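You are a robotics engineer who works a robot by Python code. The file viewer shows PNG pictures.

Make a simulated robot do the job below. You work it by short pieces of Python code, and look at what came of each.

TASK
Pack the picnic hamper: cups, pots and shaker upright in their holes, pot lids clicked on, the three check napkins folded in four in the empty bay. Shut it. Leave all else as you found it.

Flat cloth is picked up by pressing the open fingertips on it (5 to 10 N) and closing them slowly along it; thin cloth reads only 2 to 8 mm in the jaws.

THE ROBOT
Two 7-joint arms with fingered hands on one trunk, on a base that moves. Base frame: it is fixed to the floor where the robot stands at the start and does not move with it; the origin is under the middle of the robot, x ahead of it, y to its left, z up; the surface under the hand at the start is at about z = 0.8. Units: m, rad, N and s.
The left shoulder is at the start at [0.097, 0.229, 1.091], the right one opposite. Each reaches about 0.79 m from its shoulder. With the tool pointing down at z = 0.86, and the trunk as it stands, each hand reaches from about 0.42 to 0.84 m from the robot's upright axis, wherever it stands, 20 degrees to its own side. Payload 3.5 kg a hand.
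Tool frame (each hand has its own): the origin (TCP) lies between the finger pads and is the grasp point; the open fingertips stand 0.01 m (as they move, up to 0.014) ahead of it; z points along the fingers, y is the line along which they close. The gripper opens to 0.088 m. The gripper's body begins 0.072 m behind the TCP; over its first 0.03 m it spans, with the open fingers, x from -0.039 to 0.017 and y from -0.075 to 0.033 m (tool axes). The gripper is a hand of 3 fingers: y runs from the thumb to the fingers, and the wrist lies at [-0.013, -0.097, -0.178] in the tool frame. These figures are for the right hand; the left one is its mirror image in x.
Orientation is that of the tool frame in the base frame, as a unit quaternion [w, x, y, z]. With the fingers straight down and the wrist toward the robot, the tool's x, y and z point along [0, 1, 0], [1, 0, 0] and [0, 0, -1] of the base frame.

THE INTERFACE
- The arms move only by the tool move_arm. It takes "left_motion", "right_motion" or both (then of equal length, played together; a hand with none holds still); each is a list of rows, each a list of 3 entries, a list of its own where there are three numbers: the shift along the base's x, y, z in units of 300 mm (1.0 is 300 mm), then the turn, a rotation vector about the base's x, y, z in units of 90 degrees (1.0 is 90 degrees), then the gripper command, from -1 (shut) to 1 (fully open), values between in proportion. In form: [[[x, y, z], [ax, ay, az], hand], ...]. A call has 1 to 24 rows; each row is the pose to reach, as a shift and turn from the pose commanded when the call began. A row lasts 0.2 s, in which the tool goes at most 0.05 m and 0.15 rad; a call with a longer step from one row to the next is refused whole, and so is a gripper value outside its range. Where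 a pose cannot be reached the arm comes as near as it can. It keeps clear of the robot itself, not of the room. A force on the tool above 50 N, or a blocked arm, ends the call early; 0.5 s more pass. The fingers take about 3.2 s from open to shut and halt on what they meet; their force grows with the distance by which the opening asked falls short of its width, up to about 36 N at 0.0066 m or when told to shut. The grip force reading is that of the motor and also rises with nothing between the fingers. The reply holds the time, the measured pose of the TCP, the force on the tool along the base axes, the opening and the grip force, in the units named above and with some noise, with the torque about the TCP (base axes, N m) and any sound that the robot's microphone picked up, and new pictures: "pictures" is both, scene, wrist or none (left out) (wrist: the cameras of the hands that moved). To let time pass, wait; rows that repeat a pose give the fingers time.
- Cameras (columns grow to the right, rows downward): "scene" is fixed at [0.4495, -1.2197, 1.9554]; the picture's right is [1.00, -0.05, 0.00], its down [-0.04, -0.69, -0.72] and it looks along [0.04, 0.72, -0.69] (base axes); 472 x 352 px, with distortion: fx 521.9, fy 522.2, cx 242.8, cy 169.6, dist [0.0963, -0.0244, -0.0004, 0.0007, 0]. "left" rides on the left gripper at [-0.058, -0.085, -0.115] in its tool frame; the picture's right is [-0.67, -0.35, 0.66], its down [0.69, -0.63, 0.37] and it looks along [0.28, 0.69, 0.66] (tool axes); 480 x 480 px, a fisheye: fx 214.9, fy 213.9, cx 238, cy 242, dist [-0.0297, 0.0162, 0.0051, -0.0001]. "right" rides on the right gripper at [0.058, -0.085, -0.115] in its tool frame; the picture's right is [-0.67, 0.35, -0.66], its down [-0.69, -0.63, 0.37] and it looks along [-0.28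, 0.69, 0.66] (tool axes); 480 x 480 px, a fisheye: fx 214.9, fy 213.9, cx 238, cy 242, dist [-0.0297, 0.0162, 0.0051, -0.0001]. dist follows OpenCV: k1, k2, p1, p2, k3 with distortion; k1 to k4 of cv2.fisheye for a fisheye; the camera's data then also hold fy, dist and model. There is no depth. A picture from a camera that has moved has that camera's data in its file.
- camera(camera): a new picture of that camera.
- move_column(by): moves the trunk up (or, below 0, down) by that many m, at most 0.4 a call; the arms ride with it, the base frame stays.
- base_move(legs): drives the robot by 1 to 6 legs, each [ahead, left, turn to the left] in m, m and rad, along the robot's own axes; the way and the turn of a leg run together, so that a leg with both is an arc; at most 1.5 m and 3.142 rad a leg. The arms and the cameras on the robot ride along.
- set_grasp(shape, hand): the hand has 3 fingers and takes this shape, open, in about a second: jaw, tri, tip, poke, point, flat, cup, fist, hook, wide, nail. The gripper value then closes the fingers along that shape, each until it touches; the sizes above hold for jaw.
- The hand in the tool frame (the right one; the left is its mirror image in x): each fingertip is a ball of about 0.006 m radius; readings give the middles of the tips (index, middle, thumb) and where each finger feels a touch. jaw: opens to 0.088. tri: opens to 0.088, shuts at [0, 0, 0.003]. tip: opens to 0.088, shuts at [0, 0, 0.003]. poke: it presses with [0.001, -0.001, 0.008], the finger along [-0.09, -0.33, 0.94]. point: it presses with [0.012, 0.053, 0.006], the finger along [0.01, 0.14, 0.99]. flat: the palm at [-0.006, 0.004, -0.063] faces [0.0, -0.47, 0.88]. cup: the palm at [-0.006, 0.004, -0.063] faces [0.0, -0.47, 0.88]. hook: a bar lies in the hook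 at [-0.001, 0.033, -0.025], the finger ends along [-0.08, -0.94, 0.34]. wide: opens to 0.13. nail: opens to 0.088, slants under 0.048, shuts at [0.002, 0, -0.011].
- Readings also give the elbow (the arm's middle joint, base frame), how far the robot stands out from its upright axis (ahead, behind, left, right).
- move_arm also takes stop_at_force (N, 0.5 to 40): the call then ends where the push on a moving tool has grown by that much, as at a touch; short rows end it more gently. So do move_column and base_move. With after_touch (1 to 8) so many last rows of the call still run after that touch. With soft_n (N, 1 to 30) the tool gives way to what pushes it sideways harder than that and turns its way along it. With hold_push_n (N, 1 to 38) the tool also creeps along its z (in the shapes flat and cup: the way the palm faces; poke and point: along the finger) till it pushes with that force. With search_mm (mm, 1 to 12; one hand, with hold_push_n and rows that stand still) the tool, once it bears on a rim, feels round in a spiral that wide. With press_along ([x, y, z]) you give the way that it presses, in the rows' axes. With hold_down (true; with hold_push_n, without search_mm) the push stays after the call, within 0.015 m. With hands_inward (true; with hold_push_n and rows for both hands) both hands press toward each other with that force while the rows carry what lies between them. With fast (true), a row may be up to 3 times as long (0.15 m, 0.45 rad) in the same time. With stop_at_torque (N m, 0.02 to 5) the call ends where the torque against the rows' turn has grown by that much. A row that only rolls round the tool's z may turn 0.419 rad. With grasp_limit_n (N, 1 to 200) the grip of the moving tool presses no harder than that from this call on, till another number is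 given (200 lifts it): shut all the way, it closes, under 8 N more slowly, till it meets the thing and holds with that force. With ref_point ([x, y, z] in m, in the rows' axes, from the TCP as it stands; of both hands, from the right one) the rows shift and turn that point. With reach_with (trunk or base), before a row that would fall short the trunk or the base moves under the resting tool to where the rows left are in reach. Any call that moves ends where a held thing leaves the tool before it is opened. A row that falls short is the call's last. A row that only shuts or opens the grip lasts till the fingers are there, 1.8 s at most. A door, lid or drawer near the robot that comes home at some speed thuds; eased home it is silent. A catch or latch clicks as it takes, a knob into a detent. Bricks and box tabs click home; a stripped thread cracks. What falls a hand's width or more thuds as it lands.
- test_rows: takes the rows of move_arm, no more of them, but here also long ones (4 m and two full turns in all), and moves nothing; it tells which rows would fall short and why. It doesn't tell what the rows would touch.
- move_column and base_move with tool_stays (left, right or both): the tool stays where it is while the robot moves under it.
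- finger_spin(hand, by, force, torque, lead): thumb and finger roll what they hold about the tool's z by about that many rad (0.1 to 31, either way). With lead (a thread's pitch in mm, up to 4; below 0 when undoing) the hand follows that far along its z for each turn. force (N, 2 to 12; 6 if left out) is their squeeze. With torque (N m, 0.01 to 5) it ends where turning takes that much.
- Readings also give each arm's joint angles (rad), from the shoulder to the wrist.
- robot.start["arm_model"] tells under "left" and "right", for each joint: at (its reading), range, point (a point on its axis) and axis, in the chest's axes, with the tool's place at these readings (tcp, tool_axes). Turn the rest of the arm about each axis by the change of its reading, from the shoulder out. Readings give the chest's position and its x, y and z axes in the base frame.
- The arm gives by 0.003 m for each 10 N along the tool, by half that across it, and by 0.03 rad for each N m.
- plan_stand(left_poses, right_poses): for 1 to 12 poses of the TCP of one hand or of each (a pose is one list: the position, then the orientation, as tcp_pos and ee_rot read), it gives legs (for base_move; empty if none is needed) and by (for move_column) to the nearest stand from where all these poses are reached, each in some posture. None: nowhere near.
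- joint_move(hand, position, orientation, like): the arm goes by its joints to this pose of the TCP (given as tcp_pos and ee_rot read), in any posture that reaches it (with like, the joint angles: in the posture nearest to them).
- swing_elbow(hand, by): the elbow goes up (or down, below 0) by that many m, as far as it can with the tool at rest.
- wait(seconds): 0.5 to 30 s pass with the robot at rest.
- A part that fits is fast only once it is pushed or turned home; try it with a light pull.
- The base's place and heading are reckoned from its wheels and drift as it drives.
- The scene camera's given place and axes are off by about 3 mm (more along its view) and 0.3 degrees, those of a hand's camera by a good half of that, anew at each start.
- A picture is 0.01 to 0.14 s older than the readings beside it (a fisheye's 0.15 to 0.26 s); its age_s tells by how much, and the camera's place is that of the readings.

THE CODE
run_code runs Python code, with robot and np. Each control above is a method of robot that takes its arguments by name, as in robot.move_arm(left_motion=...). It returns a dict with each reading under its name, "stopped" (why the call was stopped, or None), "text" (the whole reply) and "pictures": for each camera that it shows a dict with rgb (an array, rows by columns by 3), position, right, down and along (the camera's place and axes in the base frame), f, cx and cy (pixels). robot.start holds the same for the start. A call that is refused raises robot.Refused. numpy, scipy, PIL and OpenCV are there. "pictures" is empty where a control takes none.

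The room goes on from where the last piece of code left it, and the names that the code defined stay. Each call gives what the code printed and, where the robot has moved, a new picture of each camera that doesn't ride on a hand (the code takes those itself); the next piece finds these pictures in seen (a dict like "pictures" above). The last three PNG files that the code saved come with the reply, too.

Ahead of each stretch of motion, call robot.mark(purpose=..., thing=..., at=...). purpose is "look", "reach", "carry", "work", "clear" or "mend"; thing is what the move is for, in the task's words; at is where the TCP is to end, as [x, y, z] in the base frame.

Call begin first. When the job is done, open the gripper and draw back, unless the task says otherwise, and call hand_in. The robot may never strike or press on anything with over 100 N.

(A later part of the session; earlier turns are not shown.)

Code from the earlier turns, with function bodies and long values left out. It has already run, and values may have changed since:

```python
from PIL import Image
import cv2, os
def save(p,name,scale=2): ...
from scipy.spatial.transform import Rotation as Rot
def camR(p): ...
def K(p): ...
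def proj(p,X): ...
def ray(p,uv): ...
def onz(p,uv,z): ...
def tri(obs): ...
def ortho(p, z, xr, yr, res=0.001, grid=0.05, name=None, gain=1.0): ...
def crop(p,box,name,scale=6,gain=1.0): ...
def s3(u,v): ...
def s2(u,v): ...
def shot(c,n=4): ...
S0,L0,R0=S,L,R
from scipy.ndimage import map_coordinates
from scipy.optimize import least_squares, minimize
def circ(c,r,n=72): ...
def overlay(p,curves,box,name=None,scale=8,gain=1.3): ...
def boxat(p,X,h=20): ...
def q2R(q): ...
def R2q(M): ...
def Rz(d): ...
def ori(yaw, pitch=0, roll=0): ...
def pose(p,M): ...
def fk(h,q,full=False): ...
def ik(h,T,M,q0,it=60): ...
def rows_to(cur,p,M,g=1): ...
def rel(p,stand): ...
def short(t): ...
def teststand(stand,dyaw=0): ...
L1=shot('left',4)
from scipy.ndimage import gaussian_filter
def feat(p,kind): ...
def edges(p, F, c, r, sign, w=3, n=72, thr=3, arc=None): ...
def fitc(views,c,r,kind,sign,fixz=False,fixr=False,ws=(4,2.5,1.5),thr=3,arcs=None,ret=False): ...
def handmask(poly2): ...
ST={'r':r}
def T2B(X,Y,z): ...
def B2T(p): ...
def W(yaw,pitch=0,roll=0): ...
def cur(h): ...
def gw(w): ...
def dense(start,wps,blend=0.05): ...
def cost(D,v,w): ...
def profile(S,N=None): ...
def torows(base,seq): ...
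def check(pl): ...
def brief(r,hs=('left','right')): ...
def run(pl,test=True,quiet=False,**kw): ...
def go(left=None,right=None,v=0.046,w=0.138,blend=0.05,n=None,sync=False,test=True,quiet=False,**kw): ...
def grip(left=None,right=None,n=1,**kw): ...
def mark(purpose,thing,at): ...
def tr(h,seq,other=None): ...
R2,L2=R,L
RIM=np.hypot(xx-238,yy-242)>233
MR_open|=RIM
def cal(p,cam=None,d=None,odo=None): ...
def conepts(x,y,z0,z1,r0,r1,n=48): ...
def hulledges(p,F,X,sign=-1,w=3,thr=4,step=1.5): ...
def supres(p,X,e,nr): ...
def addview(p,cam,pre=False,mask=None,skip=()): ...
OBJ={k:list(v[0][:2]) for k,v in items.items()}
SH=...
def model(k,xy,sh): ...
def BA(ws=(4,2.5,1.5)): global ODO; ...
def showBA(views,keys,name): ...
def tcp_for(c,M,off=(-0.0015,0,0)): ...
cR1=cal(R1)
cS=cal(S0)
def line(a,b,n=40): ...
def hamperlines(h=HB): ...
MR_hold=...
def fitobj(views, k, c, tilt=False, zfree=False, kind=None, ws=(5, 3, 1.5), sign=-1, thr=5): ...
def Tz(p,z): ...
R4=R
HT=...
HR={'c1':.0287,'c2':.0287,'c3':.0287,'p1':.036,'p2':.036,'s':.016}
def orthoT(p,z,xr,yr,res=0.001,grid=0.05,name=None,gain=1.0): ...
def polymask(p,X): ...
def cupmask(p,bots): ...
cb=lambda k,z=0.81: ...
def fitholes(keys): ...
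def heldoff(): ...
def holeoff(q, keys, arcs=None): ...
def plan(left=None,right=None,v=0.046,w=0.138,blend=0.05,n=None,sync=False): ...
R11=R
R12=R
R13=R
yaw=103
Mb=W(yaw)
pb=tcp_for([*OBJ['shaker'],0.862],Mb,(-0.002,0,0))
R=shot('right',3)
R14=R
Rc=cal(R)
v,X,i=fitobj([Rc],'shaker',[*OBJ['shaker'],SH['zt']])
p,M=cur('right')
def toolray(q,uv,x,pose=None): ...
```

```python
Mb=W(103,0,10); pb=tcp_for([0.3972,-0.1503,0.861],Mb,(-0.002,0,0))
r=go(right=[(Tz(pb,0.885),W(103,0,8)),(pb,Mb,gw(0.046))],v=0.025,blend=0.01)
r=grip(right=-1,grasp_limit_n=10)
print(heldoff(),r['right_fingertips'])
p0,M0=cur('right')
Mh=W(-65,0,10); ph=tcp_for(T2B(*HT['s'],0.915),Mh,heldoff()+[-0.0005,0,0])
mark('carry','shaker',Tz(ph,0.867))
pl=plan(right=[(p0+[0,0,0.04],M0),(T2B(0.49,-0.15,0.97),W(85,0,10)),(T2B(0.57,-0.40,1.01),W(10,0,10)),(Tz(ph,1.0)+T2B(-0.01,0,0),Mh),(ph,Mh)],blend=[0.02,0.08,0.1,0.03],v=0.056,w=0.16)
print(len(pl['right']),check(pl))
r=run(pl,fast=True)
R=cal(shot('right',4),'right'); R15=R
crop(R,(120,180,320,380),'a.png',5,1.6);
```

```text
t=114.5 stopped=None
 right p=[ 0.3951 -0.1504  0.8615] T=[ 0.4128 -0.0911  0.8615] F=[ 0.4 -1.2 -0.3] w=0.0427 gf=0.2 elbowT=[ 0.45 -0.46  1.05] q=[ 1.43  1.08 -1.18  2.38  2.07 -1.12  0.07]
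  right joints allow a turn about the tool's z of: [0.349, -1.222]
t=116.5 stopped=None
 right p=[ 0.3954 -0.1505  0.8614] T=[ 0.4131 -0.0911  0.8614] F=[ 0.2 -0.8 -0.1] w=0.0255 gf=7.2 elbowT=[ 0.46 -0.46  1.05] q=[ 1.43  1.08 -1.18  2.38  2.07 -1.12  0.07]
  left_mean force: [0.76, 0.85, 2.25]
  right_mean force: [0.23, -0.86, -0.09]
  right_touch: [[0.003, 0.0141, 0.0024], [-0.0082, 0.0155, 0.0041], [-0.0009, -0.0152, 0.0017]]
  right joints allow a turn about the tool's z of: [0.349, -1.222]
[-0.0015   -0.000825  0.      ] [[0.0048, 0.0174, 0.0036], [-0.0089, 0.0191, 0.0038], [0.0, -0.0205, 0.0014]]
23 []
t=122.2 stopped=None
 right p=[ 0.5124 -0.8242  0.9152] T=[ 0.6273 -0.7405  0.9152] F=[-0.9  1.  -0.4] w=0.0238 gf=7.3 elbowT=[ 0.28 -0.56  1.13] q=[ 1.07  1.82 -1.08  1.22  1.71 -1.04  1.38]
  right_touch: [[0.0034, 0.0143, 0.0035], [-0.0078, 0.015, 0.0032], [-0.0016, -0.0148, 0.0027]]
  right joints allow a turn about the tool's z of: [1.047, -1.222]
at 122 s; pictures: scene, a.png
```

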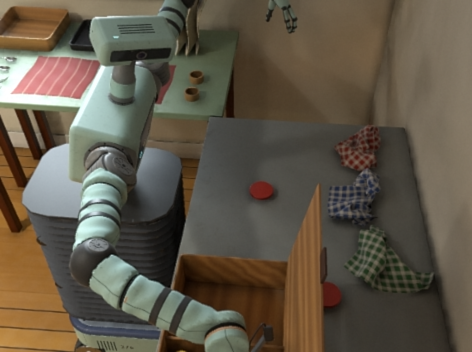

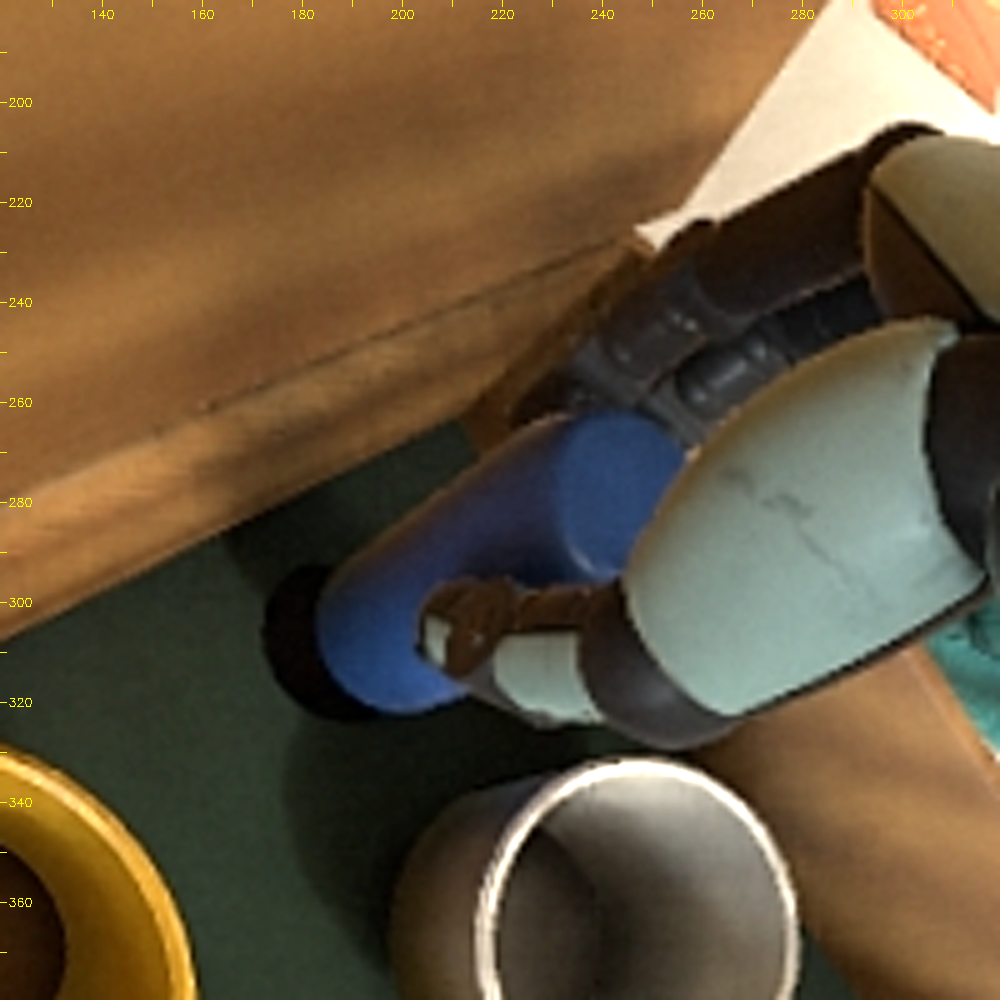

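```python
p,M=cur('right')
R['mask']=handmask([(404,590),(480,590),(500,540),(480,480),(440,520),(420,500),(600,400),(959,400),(959,959),(700,790),(560,650),(440,650),(404,630)])|RIM
v,X,i=fitobj([R],'shaker',[*(p+M@[-0.002,-0.001,0])[:2],p[2]-0.058],tilt=True,thr=2); print(B2T(v[:3]).round(4),np.degrees(v[3:]),i)
q=dict(R); q['mask']=R['mask']|polymask(R,X); d=holeoff(q,['s']);print(d)
cb_,_,i=fitc([R],[*v[:2],p[2]-0.058],0.015,'blue',-1,fixz=True,fixr=True,arcs=[(-20,170)],ws=(3,2),thr=2); print(B2T(cb_),i)
overlay(R,[circ(T2B(HT['s'][0]+d[0][0],HT['s'][1]+d[0][1],0.8395),HR['s'],48),X[:48],X[96:]],(160,240,280,340),'a.png',9,2.0);
```

```text
[ 0.6226 -0.7408  0.8572] [-2.24645147  5.2966398 ] {'n': [32], 'med': 0.14}
(array([0.00224946, 0.00194659]), [31], np.float64(0.29))
[ 0.62275547 -0.74030667  0.8572    ] {'n': [61], 'inl': 51, 'med': 0.12}
at 122 s; pictures: a.png
```

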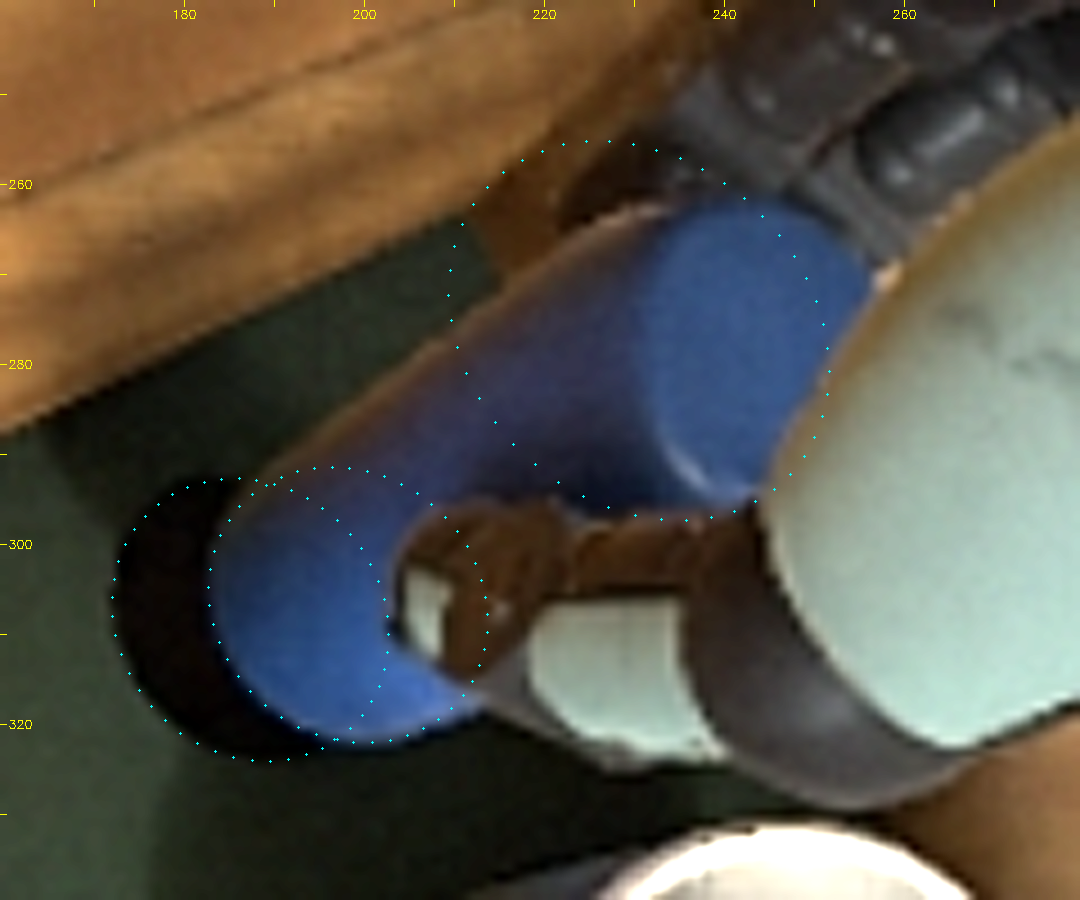

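```python
print('top',B2T(onz(R,(245,279),0.932)))
tg=p+T2B(0.003,0.0013,0)
r=go(right=[(Tz(tg,0.906),Mh),(Tz(tg,0.862),Mh)],v=0.008,blend=0.004,stop_at_force=5)
R=cal(shot('right',3),'right'); R16=R; crop(R,(120,180,340,400),'a.png',4,1.8);
```

```text
top [ 0.62193654 -0.74305588  0.932     ]
t=125.2 stopped=stopped in row 9 (right hand): the force on the tool changed by as much as was asked; the commanded pose now lies on the row's line, as far along as the tool got
 right p=[ 0.5149 -0.8231  0.8667] T=[ 0.6296 -0.7391  0.8667] F=[0.1 1.1 0.7] w=0.0234 gf=10.4 elbowT=[ 0.29 -0.56  1.11] q=[ 1.    1.76 -1.1   1.22  1.63 -0.93  1.44]
  right_touch: [[0.0027, 0.013, 0.0032], [-0.0088, 0.0163, 0.0032], [-0.0008, -0.0155, 0.0016]]
  right joints allow a turn about the tool's z of: [1.047, -0.349]
  stopped in row 9 (right hand): the force on the tool changed by as much as was asked; the commanded pose now lies on the row's line, as far along as the tool got
at 125 s; pictures: scene, a.png
```

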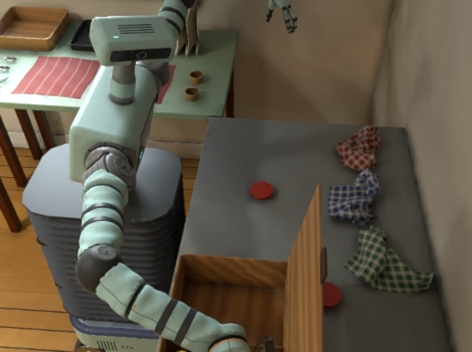

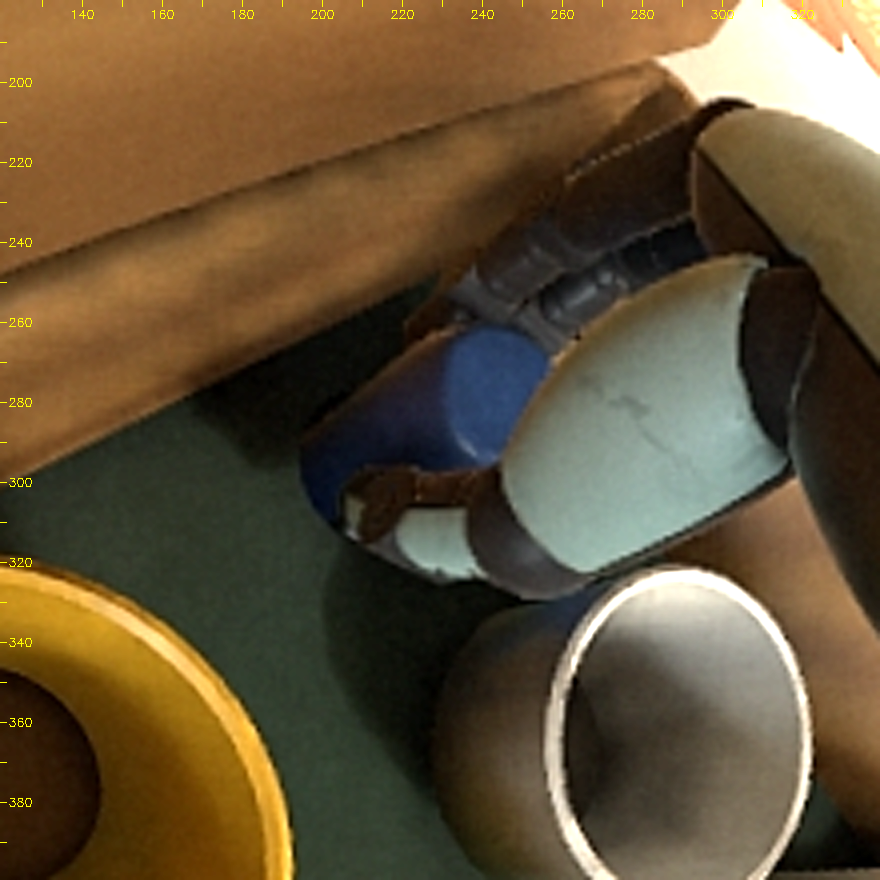

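```python
ims=[]
for q,k in ((cal(R4),'lid1'),(cal(R11),'lid1'),(cal(R14),'lid1'),(cal(R11),'lid2'),(cal(L2),'lid1'),(cal(R2),'lid2')):
    X=model(k,OBJ[k],SH)[0]; uv=proj(q,X); hh=int(np.clip(np.ptp(uv,axis=0).max()*0.7,14,70))
    im=overlay(q,[X[:48:4],X[96::4]],boxat(q,X.mean(0),hh),scale=max(2,int(240/hh)),gain=1.8); ims.append(cv2.resize(im,(450,450)))
Image.fromarray(np.vstack([np.hstack(ims[:3]),np.hstack(ims[3:])])).save('a.png')
def ridge(p,c,r,w=3,n=90,thr=15):
    F=gaussian_filter(p['rgb'].astype(float).mean(2),0.5)
    a=np.linspace(0,2*np.pi,n,endpoint=False); d=np.c_[np.cos(a),np.sin(a),0*a]; X=np.array(c)+r*d
    uv=proj(p,X); tg=proj(p,X+0.0005*np.c_[-d[:,1],d[:,0],0*a])-uv
    nr=np.c_[tg[:,1],-tg[:,0]]; nr/=np.linalg.norm(nr,axis=1)[:,None]+1e-9
    s=np.arange(-w-2,w+2.01,0.125); Q=uv[:,None]+nr[:,None]*s[None,:,None]
    V=map_coordinates(F,[Q[...,1],Q[...,0]],order=3,mode='nearest'); Gd=np.minimum(V[:,16:-16]-V[:,:-32],V[:,16:-16]-V[:,32:]); ss=s[16:-16]
    i=Gd.argmax(1); ok=(Gd.max(1)>thr)&(i>0)&(i<len(ss)-1)&(uv[:,0]>0)
    if 'mask' in p: ok&=~p['mask'][np.clip(uv[:,1].round().astype(int),0,479),np.clip(uv[:,0].round().astype(int),0,479)]
    return (uv+nr*ss[i][:,None])[ok]
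def fitrim(views,c,r=0.0335,fixz=False,fixr=False,thr=6):
    c=np.array(c,float)
    for w in (5,3,2):
        Rs=[ray(p,e) if len(e) else np.zeros((0,3)) for p,e in [(p,ridge(p,c,r,w,thr=thr)) for p in views]]
        def res(v):
            z=c[2] if fixz else v[2]; rr=r if fixr else v[3]; o=[]
            for p,d in zip(views,Rs):
                X=p['position']+d*((z-p['position'][2])/d[:,2])[:,None]; o.append((np.hypot(X[:,0]-v[0],X[:,1]-v[1])-rr)*1000)
            return np.r_[np.concatenate(o),(v[2]-c[2])*1e-3,(v[3]-r)*1e-3]
        s=least_squares(res,np.r_[c,r],loss='cauchy',f_scale=0.3,x_scale=0.001)
        c=np.array([s.x[0],s.x[1],c[2] if fixz else s.x[2]]); r=r if fixr else s.x[3]
    return c,r,[len(d) for d in Rs],round(float(np.median(abs(s.fun))),2)
R13['mask']=MR_open; R15['mask']=R16['mask']=MR_hold
c,r_,n,e=fitrim([R12,R13,R15,R16],T2B(*HT['p2'],0.878)); print('p2',B2T(c).round(4),r_,n,e); PZ,PR=c[2],r_
for nm,q in (('12',R12),('13',R13),('15',R15),('16',R16)):
    for k in ('p2','p1'):
        if k=='p1' and nm=='12': continue
        try:
            c,r_,n,e=fitrim([q],T2B(*HT[k],PZ),PR,True,True); print(nm,k,B2T(c).round(4),n,e)
        except Exception as ex: print(nm,k,ex)
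```

```text
p2 [ 0.5491 -0.739   0.8762] 0.03312279718041976 [90, 88, 53, 90] 0.29
12 p2 [ 0.5493 -0.7393  0.8762] [90] 0.21
13 p2 [ 0.5488 -0.7392  0.8762] [88] 0.22
13 p1 [ 0.4496 -0.7394  0.8762] [33] 0.19
15 p2 [ 0.5507 -0.7372  0.8762] [72] 0.12
15 p1 [ 0.4511 -0.7375  0.8762] [89] 0.18
16 p2 [ 0.5491 -0.7389  0.8762] [90] 0.19
16 p1 [ 0.4495 -0.7391  0.8762] [50] 0.31
at 125 s; pictures: a.png
```

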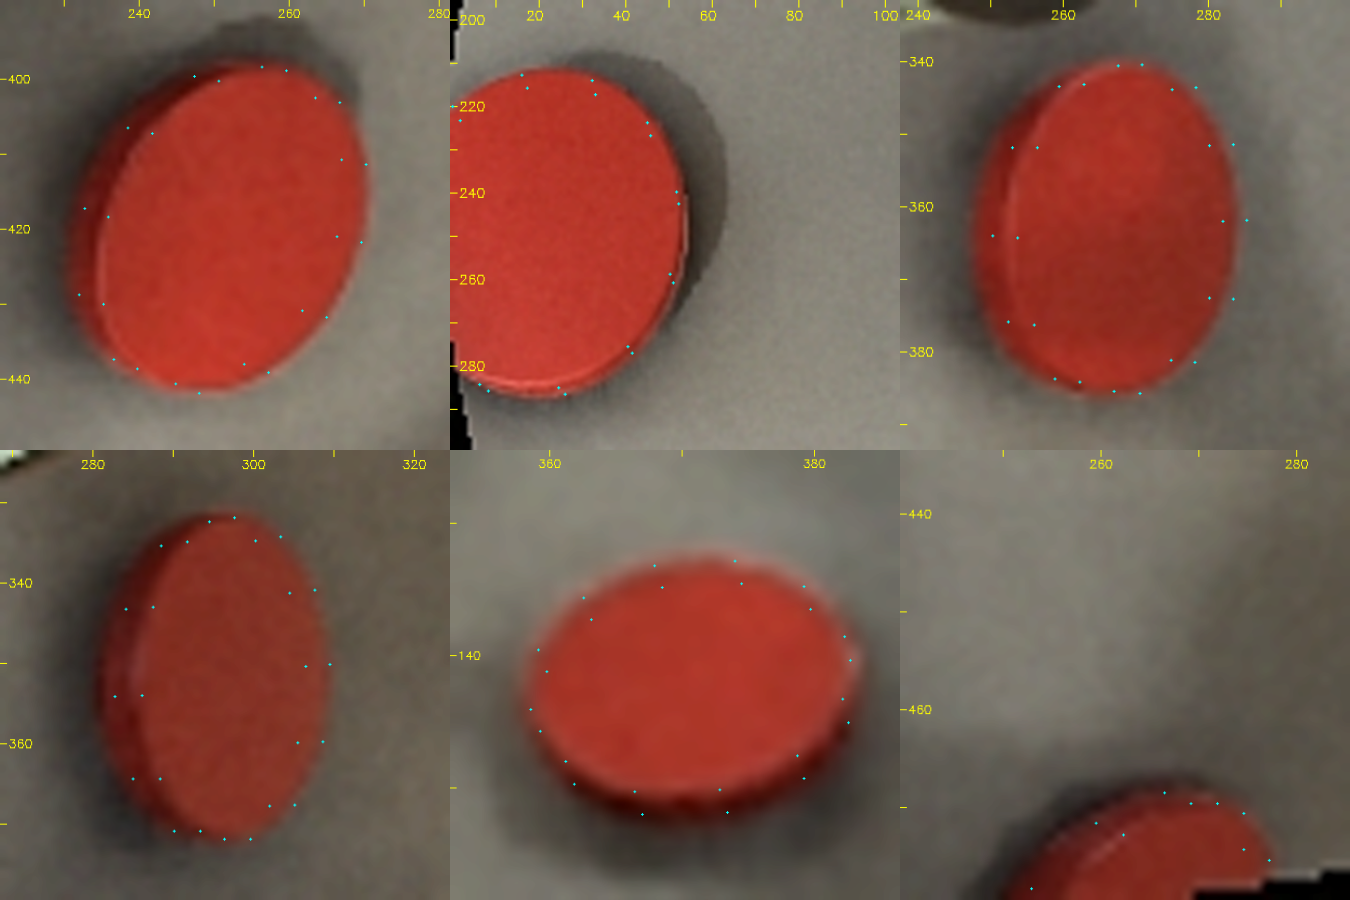

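```python
def fitlid(obs):
    v=np.r_[OBJ['lid1'],OBJ['lid2'],0.808,0.816,0.036]
    pts=lambda v,k: conepts(*(v[0:2] if k=='lid1' else v[2:4]),v[4],v[5],v[6],v[6],96)
    for w in (4,2.5,1.5):
        E=[hulledges(q,np.log(q['rgb'][...,0]+8.)*100-np.log(q['rgb'][...,1]+8.)*100,pts(v,k),w=w,thr=8,step=1) for q,k in obs]
        s=least_squares(lambda v:np.concatenate([supres(q,pts(v,k),e,nr) for (q,k),(e,nr) in zip(obs,E)]),v,loss='cauchy',f_scale=0.4,x_scale=0.001); v=s.x
    print(v.round(4),[len(e) for e,_ in E],np.median(abs(s.fun))); return v
def cm(q,m=MR_open): q=cal(q); q['mask']=m; return q
vl=fitlid([(cm(R4),'lid1'),(cm(R11),'lid1'),(cm(R14),'lid1'),(cm(R11),'lid2'),(cal(L2),'lid1'),(cal(L2),'lid2'),(cal(L1),'lid1'),(cal(L1),'lid2'),(cR1,'lid1'),(cS,'lid1')])
OBJ['lid1']=vl[0:2];OBJ['lid2']=vl[2:4]
p,M=cur('right')
mark('clear','shaker',Tz(p,0.94))
r=grip(right=gw(0.040))
Mb=W(40); pb=tcp_for([*OBJ['lid1'],0.811],Mb,(-0.002,0,0))
mark('reach','pot lid',pb)
r=go(right=[(Tz(p,0.905),M),(Tz(p,0.97)+T2B(-0.015,0,0),M,gw(0.05)),(T2B(0.57,-0.36,0.975),W(0),1.0),(Tz(pb,0.93),Mb),(Tz(pb,0.86),Mb)],blend=[0.01,0.03,0.1,0.04],v=0.048,w=0.146)
R=shot('right',4); R['cam']='right'; R17=R; Rc=cm(R)
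overlay(Rc,[conepts(*OBJ['lid1'],vl[4],vl[5],vl[6],vl[6])[::2]],(120,220,280,380),'a.png',6,1.6);
```

```text
[ 0.5655 -0.1244  0.6974 -0.4953  0.8063  0.8153  0.0353] [127, 134, 103, 111, 71, 44, 81, 65, 74, 68] 0.33080046208567637
t=126.6 stopped=None
 right p=[ 0.5148 -0.8233  0.8663] T=[ 0.6295 -0.7393  0.8663] F=[-0.3  0.9  0.1] w=0.0378 gf=0.1 elbowT=[ 0.29 -0.56  1.11] q=[ 1.    1.76 -1.1   1.22  1.63 -0.93  1.44]
  left_mean force: [0.83, 1.74, 2.54]
  right_mean force: [-0.11, 0.93, 0.5]
  right joints allow a turn about the tool's z of: [1.047, -0.349]
t=131.8 stopped=None
 right p=[ 0.5649 -0.1234  0.8594] T=[ 0.5769 -0.0396  0.8594] F=[ 0.9 -0.1  0.4] w=0.0875 gf=0.0 elbowT=[ 0.49 -0.4   1.  ] q=[ 1.4   0.8  -1.08  2.15  1.35 -1.56  1.4 ]
  right joints allow a turn about the tool's z of: [1.047, -2.269]
at 132 s; pictures: scene, a.png
```

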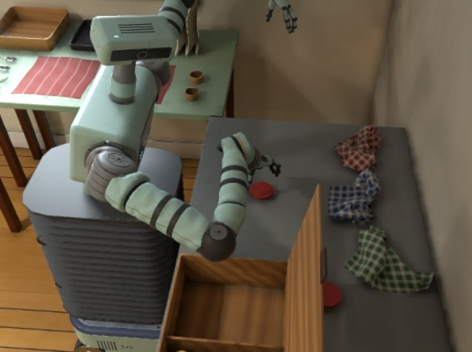

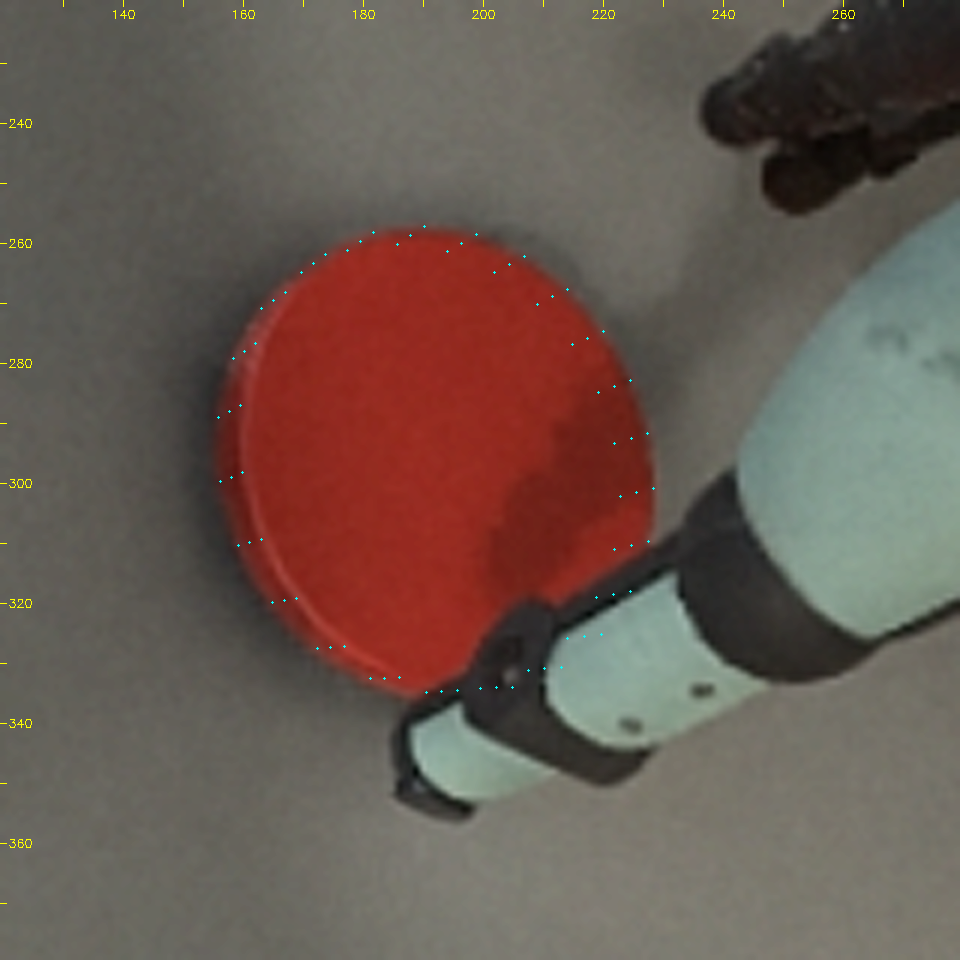

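```python
Mb=W(40); pb=tcp_for([0.5651,-0.1249,0.8138],Mb,(-0.002,0,0))
mark('reach','pot lid',pb)
r=robot.swing_elbow(hand='right',by=0.05); ST['r']=r; brief(r,['right'])
r=go(right=[(pb,Mb)],v=0.012,stop_at_force=6)
r=grip(right=-1,grasp_limit_n=10)
print(r['right_fingertips'])
R=cal(shot('right',3),'right'); crop(R,(140,200,300,360),'a.png',6,1.6);
```

```text
t=132.8 stopped=None
 right p=[ 0.5646 -0.1233  0.859 ] T=[ 0.5766 -0.0395  0.859 ] F=[0.9 0.4 0.4] w=0.0875 gf=0.1 elbowT=[ 0.5  -0.4   1.06] q=[ 1.58  0.87 -1.28  2.16  1.32 -1.37  1.46]
t=135.0 stopped=None
 right p=[ 0.5639 -0.1228  0.8144] T=[ 0.5758 -0.0391  0.8144] F=[-0.6 -0.4  0. ] w=0.0875 gf=0.0 elbowT=[ 0.49 -0.4   1.02] q=[ 1.48  0.83 -1.32  2.13  1.18 -1.34  1.44]
  right joints allow a turn about the tool's z of: [1.047, -2.618]
t=136.9 stopped=None
 right p=[ 0.564  -0.1231  0.8145] T=[ 0.5759 -0.0394  0.8145] F=[-0.5 -0.3  0. ] w=0.0756 gf=10.2 elbowT=[ 0.49 -0.4   1.02] q=[ 1.48  0.83 -1.32  2.13  1.18 -1.34  1.44]
  left_mean force: [1.36, 0.81, 2.1]
  right_mean force: [-0.56, -0.4, 0.12]
  right_touch: [[0.0045, 0.0332, -0.0001], [-0.0096, 0.034, 0.0036], [-0.0016, -0.0361, 0.001]]
  right joints allow a turn about the tool's z of: [1.047, -2.618]
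[[0.0049, 0.0391, 0.0052], [-0.0097, 0.0381, 0.0031], [0.0002, -0.0418, 0.0036]]
at 137 s; pictures: scene, a.png
```

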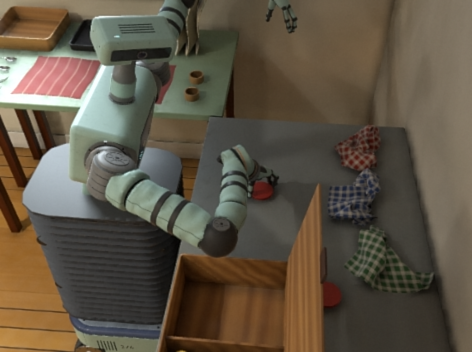

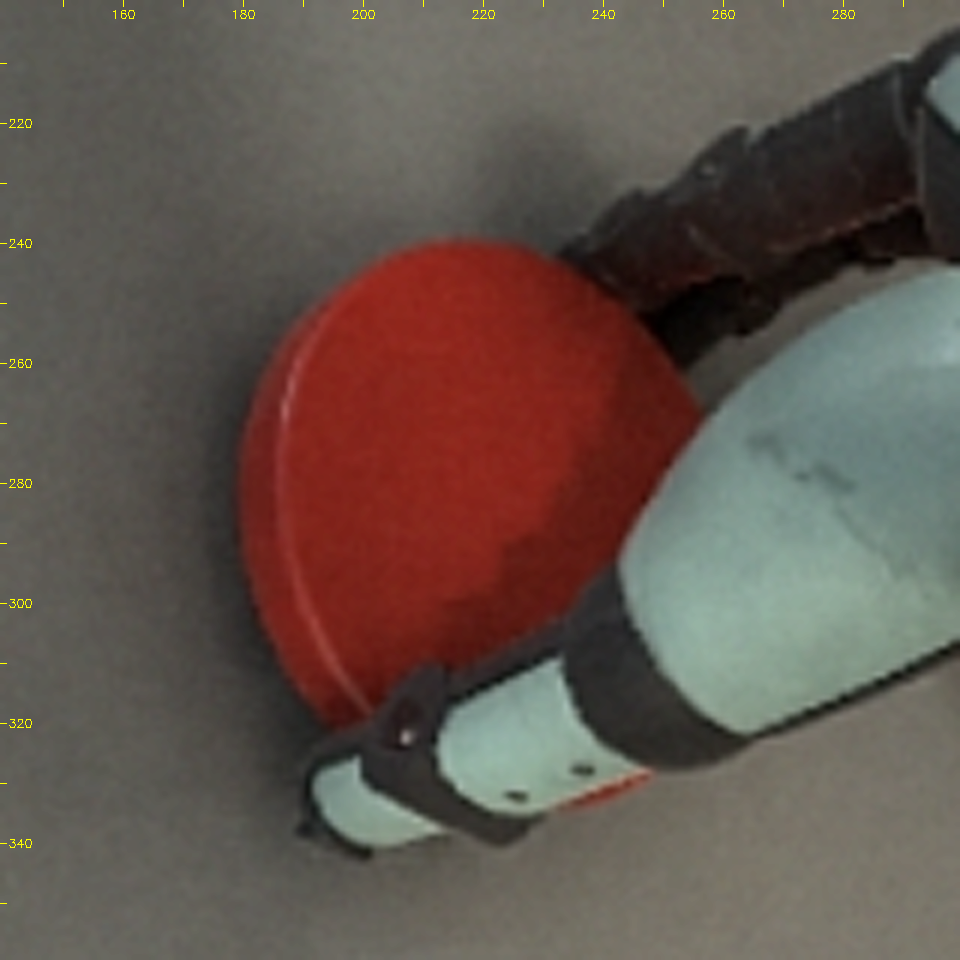

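```python
MR_lid=handmask([(462,484),(484,464),(520,436),(600,406),(690,435),(780,510),(880,452),(959,452),(959,959),(770,870),(700,790),(690,740),(636,605),(530,650),(500,658),(445,680),(400,686),(376,674),(382,650),(400,640),(420,618),(465,605),(490,570),(512,535),(496,506)])|RIM
def fitheldlid(q,c):
    # c: centre of the top face
    X0=conepts(0,0,-0.009,0,0.0353,0.0353,96); v=np.r_[c,0,0.]
    pts=lambda v:X0@Rot.from_rotvec([v[3],v[4],0]).as_matrix().T+v[:3]
    F=np.log(q['rgb'][...,0]+8.)*100-np.log(q['rgb'][...,1]+8.)*100
    for w in (5,3,1.5):
        e,nr=hulledges(q,F,pts(v),w=w,thr=6,step=1)
        s=least_squares(lambda v:np.r_[supres(q,pts(v),e,nr),(v[2]-c[2])*600,v[3:]*10],v,loss='soft_l1',f_scale=0.3,x_scale=0.001); v=s.x
    return v,pts(v),len(e),np.median(abs(s.fun)).round(2)
R['mask']=MR_lid; p0,M0=cur('right')
v,X,n,e=fitheldlid(R,[0.5651,-0.1249,0.8153]); off=M0.T@(v[:3]-p0); print('in hand',off.round(4),np.degrees(v[3:]),n,e)
PT={'p2':(0.549,-0.739),'p1':(0.4495,-0.7392)}
Mh=W(-40); ph=tcp_for(T2B(*PT['p2'],0.906),Mh,off*[1,1,0])
mark('carry','pot lid',Tz(ph,0.885))
r=go(right=[(Tz(p0,0.93),M0),(T2B(0.57,-0.33,0.97),W(0)),(Tz(ph,0.965),Mh),(ph,Mh)],blend=[0.06,0.12,0.035],v=0.048,w=0.146)
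R=cal(shot('right',4),'right'); R18=R; R['mask']=MR_lid
p,M=cur('right')
v,X,n,e=fitheldlid(R,p+M@off); print('lid',B2T(v[:3]).round(4),np.degrees(v[3:]),n,e,(M.T@(v[:3]-p)).round(4))
q=dict(R); q['mask']=R['mask']|polymask(R,X)
c,r_,n,e=fitrim([q],T2B(*PT['p2'],PZ),PR,True,True,thr=3); print('rim',B2T(c).round(4),n,e)
c1,r_,n,e=fitrim([q],T2B(*PT['p1'],PZ),PR,True,True,thr=3); print('rim p1',B2T(c1).round(4),n,e)
overlay(R,[X[:96:2],X[192::2],circ(c,PR,48)],(140,200,300,360),'a.png',6,1.6);
```

```text
in hand [-0.0018 -0.0006 -0.0009] [-1.22189972 -1.40388633] 117 0.21
t=141.9 stopped=None
 right p=[ 0.4371 -0.8108  0.9062] T=[ 0.5509 -0.7382  0.9062] F=[ 0.1 -0.8 -0.1] w=0.0742 gf=10.3 elbowT=[ 0.22 -0.56  1.16] q=[ 1.34  2.06 -1.54  1.44  1.89 -0.75  0.71]
  right_touch: [[0.0057, 0.0341, -0.0005], [-0.0081, 0.0345, 0.003], [-0.0011, -0.0367, 0.0009]]
  right joints allow a turn about the tool's z of: [1.92, -0.698]
lid [ 0.547  -0.738   0.9086] [ 2.54045763 -2.88356873] 119 0.45 [-0.0023 -0.0031 -0.0024]
rim [ 0.5505 -0.7374  0.8762] [28] 0.16
rim p1 [ 0.4507 -0.7386  0.8762] [90] 0.16
at 142 s; pictures: scene, a.png
```

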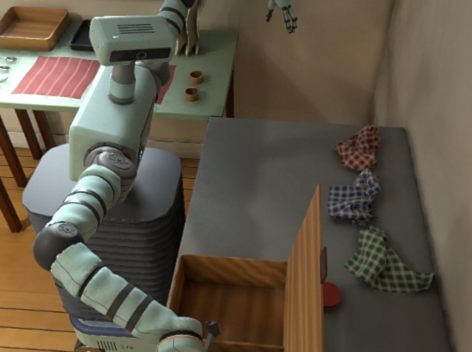

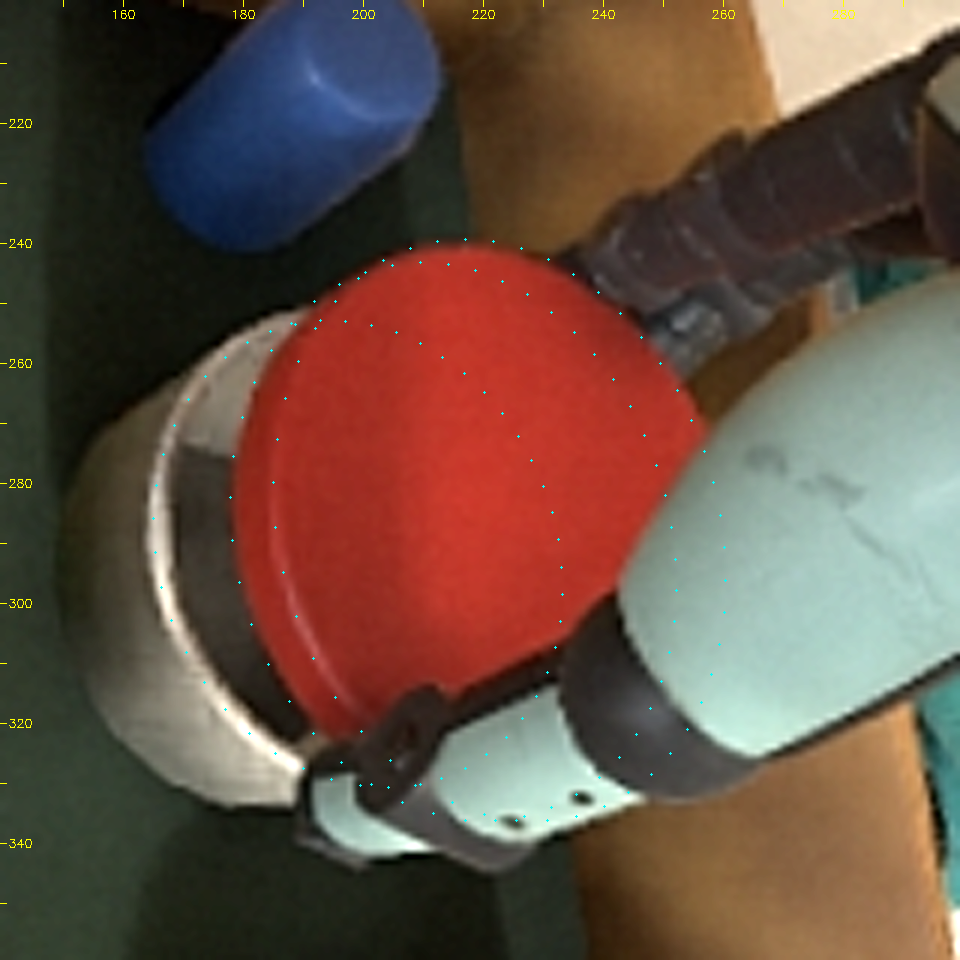

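```python
def fitlevel(q,c):
    X0=conepts(0,0,-0.009,0,0.0355,0.0355,96); v=np.array(c[:2])
    pts=lambda v:X0+[v[0],v[1],c[2]]
    for w in (4,2.5,1.5):
        e,nr=hulledges(q,feat(q,'red'),pts(v),w=w,thr=6,step=1)
        s=least_squares(lambda v:supres(q,pts(v),e,nr),v,loss='soft_l1',f_scale=0.3,x_scale=0.001); v=s.x
    return np.r_[v,c[2]],pts(v),len(e),np.median(abs(s.fun)).round(2)
v,X,n,e=fitlevel(R,p+[0,0,0.0008]); print(B2T(v).round(4),n,e,(M.T@(v-p)).round(4))
d=(c-v)*[1,1,0]; print(B2T(d))
assert np.linalg.norm(d)<0.004
tg=p+d
r=go(right=[(Tz(tg,0.897),Mh),(Tz(tg,0.878),Mh)],v=0.004,blend=0.003,stop_at_force=5)
R=cal(shot('right',3),'right'); crop(R,(140,200,300,360),'a.png',6,1.6);
```

```text
[ 0.5477 -0.7399  0.907 ] 116 0.13 [-0.0033 -0.0014 -0.0008]
[0.00275979 0.00247215 0.        ]
t=144.1 stopped=stopped in row 8 (right hand): the force on the tool changed by as much as was asked; the commanded pose now lies on the row's line, as far along as the tool got
 right p=[ 0.4399 -0.8084  0.8856] T=[ 0.5533 -0.7355  0.8856] F=[ 1.5 -1.5  0.3] w=0.0742 gf=9.2 elbowT=[ 0.23 -0.56  1.16] q=[ 1.31  2.03 -1.57  1.45  1.85 -0.68  0.74]
  right_touch: [[0.005, 0.0341, -0.0025], [-0.0085, 0.0343, 0.0033], [-0.0012, -0.0368, 0.0005]]
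  right joints allow a turn about the tool's z of: [2.094, 0.0]
  stopped in row 8 (right hand): the force on the tool changed by as much as was asked; the commanded pose now lies on the row's line, as far along as the tool got
at 144 s; pictures: scene, a.png
```

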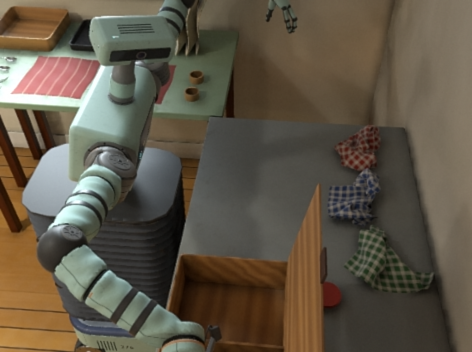

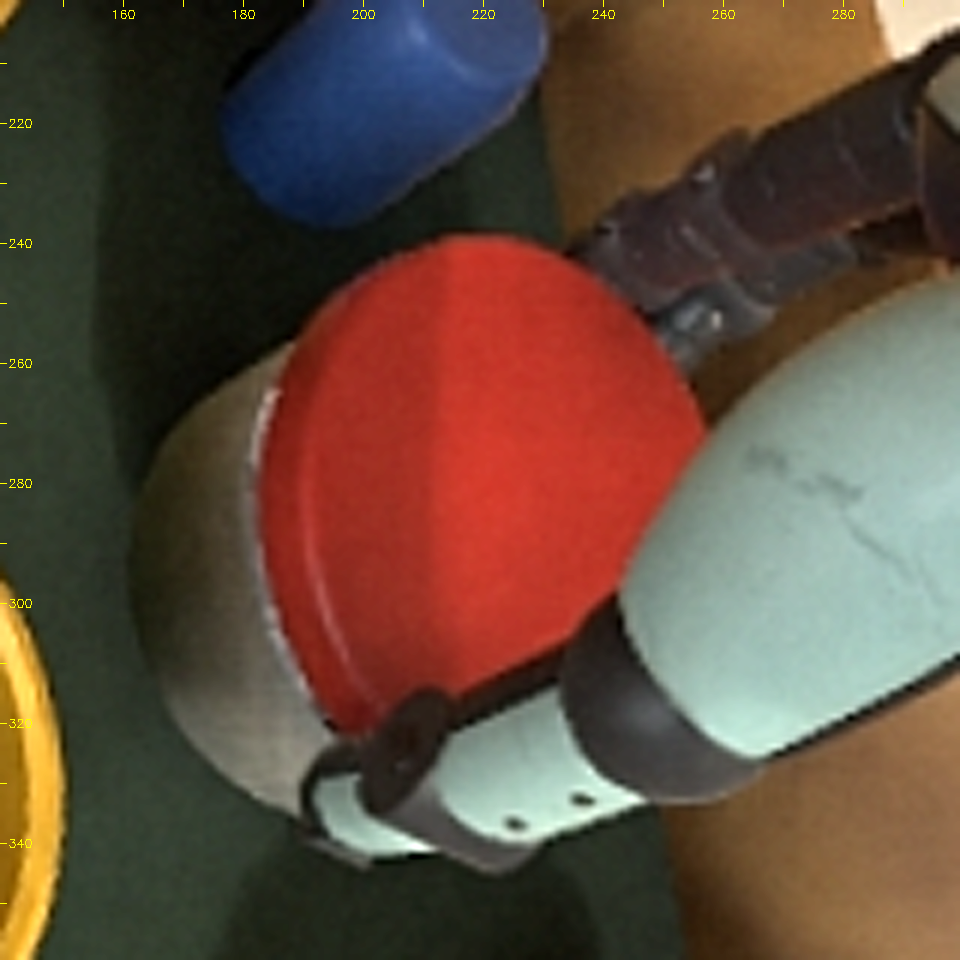

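```python
R19=R; R['mask']=MR_lid; p,M=cur('right')
def fitlid2(q,c,tilt0=(0,0),wz=300):
    X0=conepts(0,0,-0.009,0,0.0355,0.0355,96); v=np.r_[c,tilt0]
    pts=lambda v:X0@Rot.from_rotvec([v[3],v[4],0]).as_matrix().T+v[:3]
    for w in (5,3,1.5):
        e,nr=hulledges(q,feat(q,'red'),pts(v),w=w,thr=6,step=1)
        s=least_squares(lambda v:np.r_[supres(q,pts(v),e,nr),(v[2]-c[2])*wz],v,loss='soft_l1',f_scale=0.5,x_scale=0.001); v=s.x
    return v,pts(v),len(e),np.median(abs(s.fun)).round(2)
for q,pp in ((R18,np.array([0.4371,-0.8108,0.9062])),(R19,p)):
  for dz in (0,0.002):
    v,X,n,e=fitlid2(q,pp+M@[-0.002,-0.001,-0.0008-dz]); print('lid',B2T(v[:3]).round(4),'tilt tool',np.degrees(M.T@np.r_[v[3:],0]).round(1),n,e,(M.T@(v[:3]-pp)).round(4))
q=dict(R); q['mask']=MR_lid
c,r_,n,e=fitrim([q],T2B(*PT['p2'],PZ),PR,True,True,thr=3); print('rim',B2T(c).round(4),n,e)
c1,r_,n,e=fitrim([q],T2B(*PT['p1'],PZ),PR,True,True,thr=3); print('rim p1',B2T(c1).round(4),n,e)
cc=T2B(0.5495,-0.7383,PZ)
overlay(R,[X[:96:2],X[192::2],circ(cc,0.034,48),circ(Tz(cc,0.8396),0.034,48)],(150,225,270,345),'a.png',9,1.8);
```

```text
lid [ 0.5477 -0.7398  0.907 ] tilt tool [ 1.1 -0.  -0. ] 117 0.09 [-0.0032 -0.0014 -0.0008]
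lid [ 0.5468 -0.7379  0.9111] tilt tool [ 2.8 -3.6 -0. ] 116 0.08 [-0.0023 -0.0033 -0.0049]
lid [ 0.5502 -0.7384  0.8868] tilt tool [2.1 8.3 0. ] 113 0.08 [-0.0042 -0.0005 -0.0012]
lid [ 0.5497 -0.7377  0.888 ] tilt tool [2.7 7.8 0. ] 112 0.09 [-0.004  -0.0013 -0.0024]
rim [ 0.5502 -0.7371  0.8762] [19] 0.12
rim p1 [ 0.4499 -0.7396  0.8762] [90] 0.24
at 144 s; pictures: a.png
```

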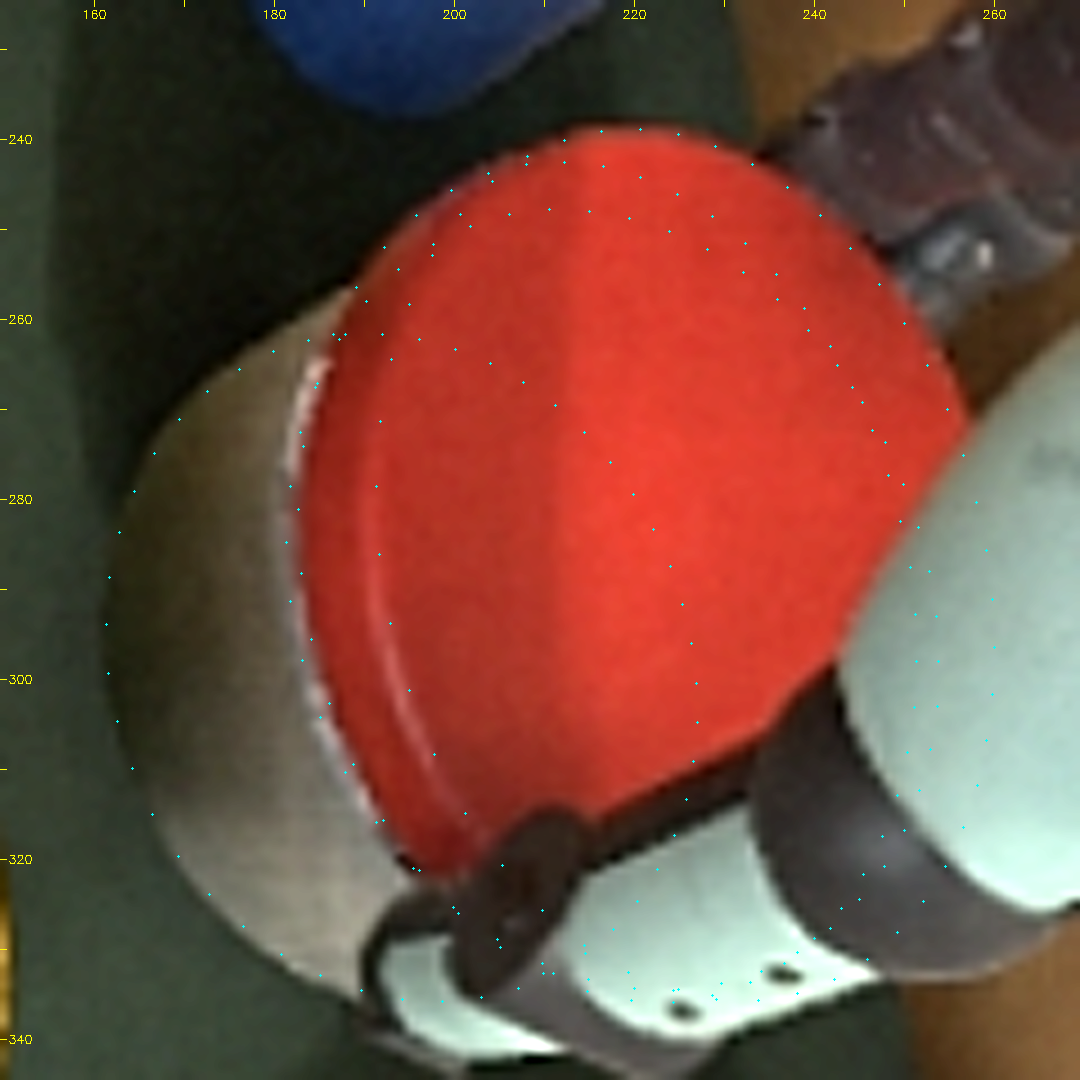

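```python
mark('work','pot lid',Tz(p,0.884))
dx=-M[:,0]*[1,1,0]
seq=[(p+dx*s,M,-1) for s in (0.0005,0.001,0.0015,0.002,0.002,0.002,0.002)]
r=run({'right':seq},test=False,hold_push_n=7)
R=cal(shot('right',3),'right'); R['mask']=MR_lid; p,M=cur('right')
v,X,n,e=fitlid2(R,p+M@[-0.002,-0.001,-0.002]); print('lid',B2T(v[:3]).round(4),'tilt tool',np.degrees(M.T@np.r_[v[3:],0]).round(1),n,e,(M.T@(v[:3]-p)).round(4))
crop(R,(150,225,270,345),'a.png',8,1.8);
```

```text
t=145.6 stopped=None
 right p=[ 0.4395 -0.8085  0.8842] T=[ 0.5529 -0.7356  0.8842] F=[ 2.7 -2.4  5.8] w=0.0742 gf=9.8 elbowT=[ 0.23 -0.56  1.16] q=[ 1.3   2.03 -1.57  1.44  1.85 -0.67  0.74]
  left_mean force: [0.71, 0.87, 0.47]
  right_mean force: [2.66, -2.44, 5.9]
  right_touch: [[0.0054, 0.0345, -0.0024], [-0.0073, 0.0341, 0.0024], [-0.0012, -0.0372, 0.0011]]
  right joints allow a turn about the tool's z of: [1.92, 0.0]
lid [ 0.5499 -0.7385  0.8865] tilt tool [2.5 8.4 0. ] 111 0.12 [-0.0041 -0.0005 -0.0023]
at 146 s; pictures: scene, a.png
```

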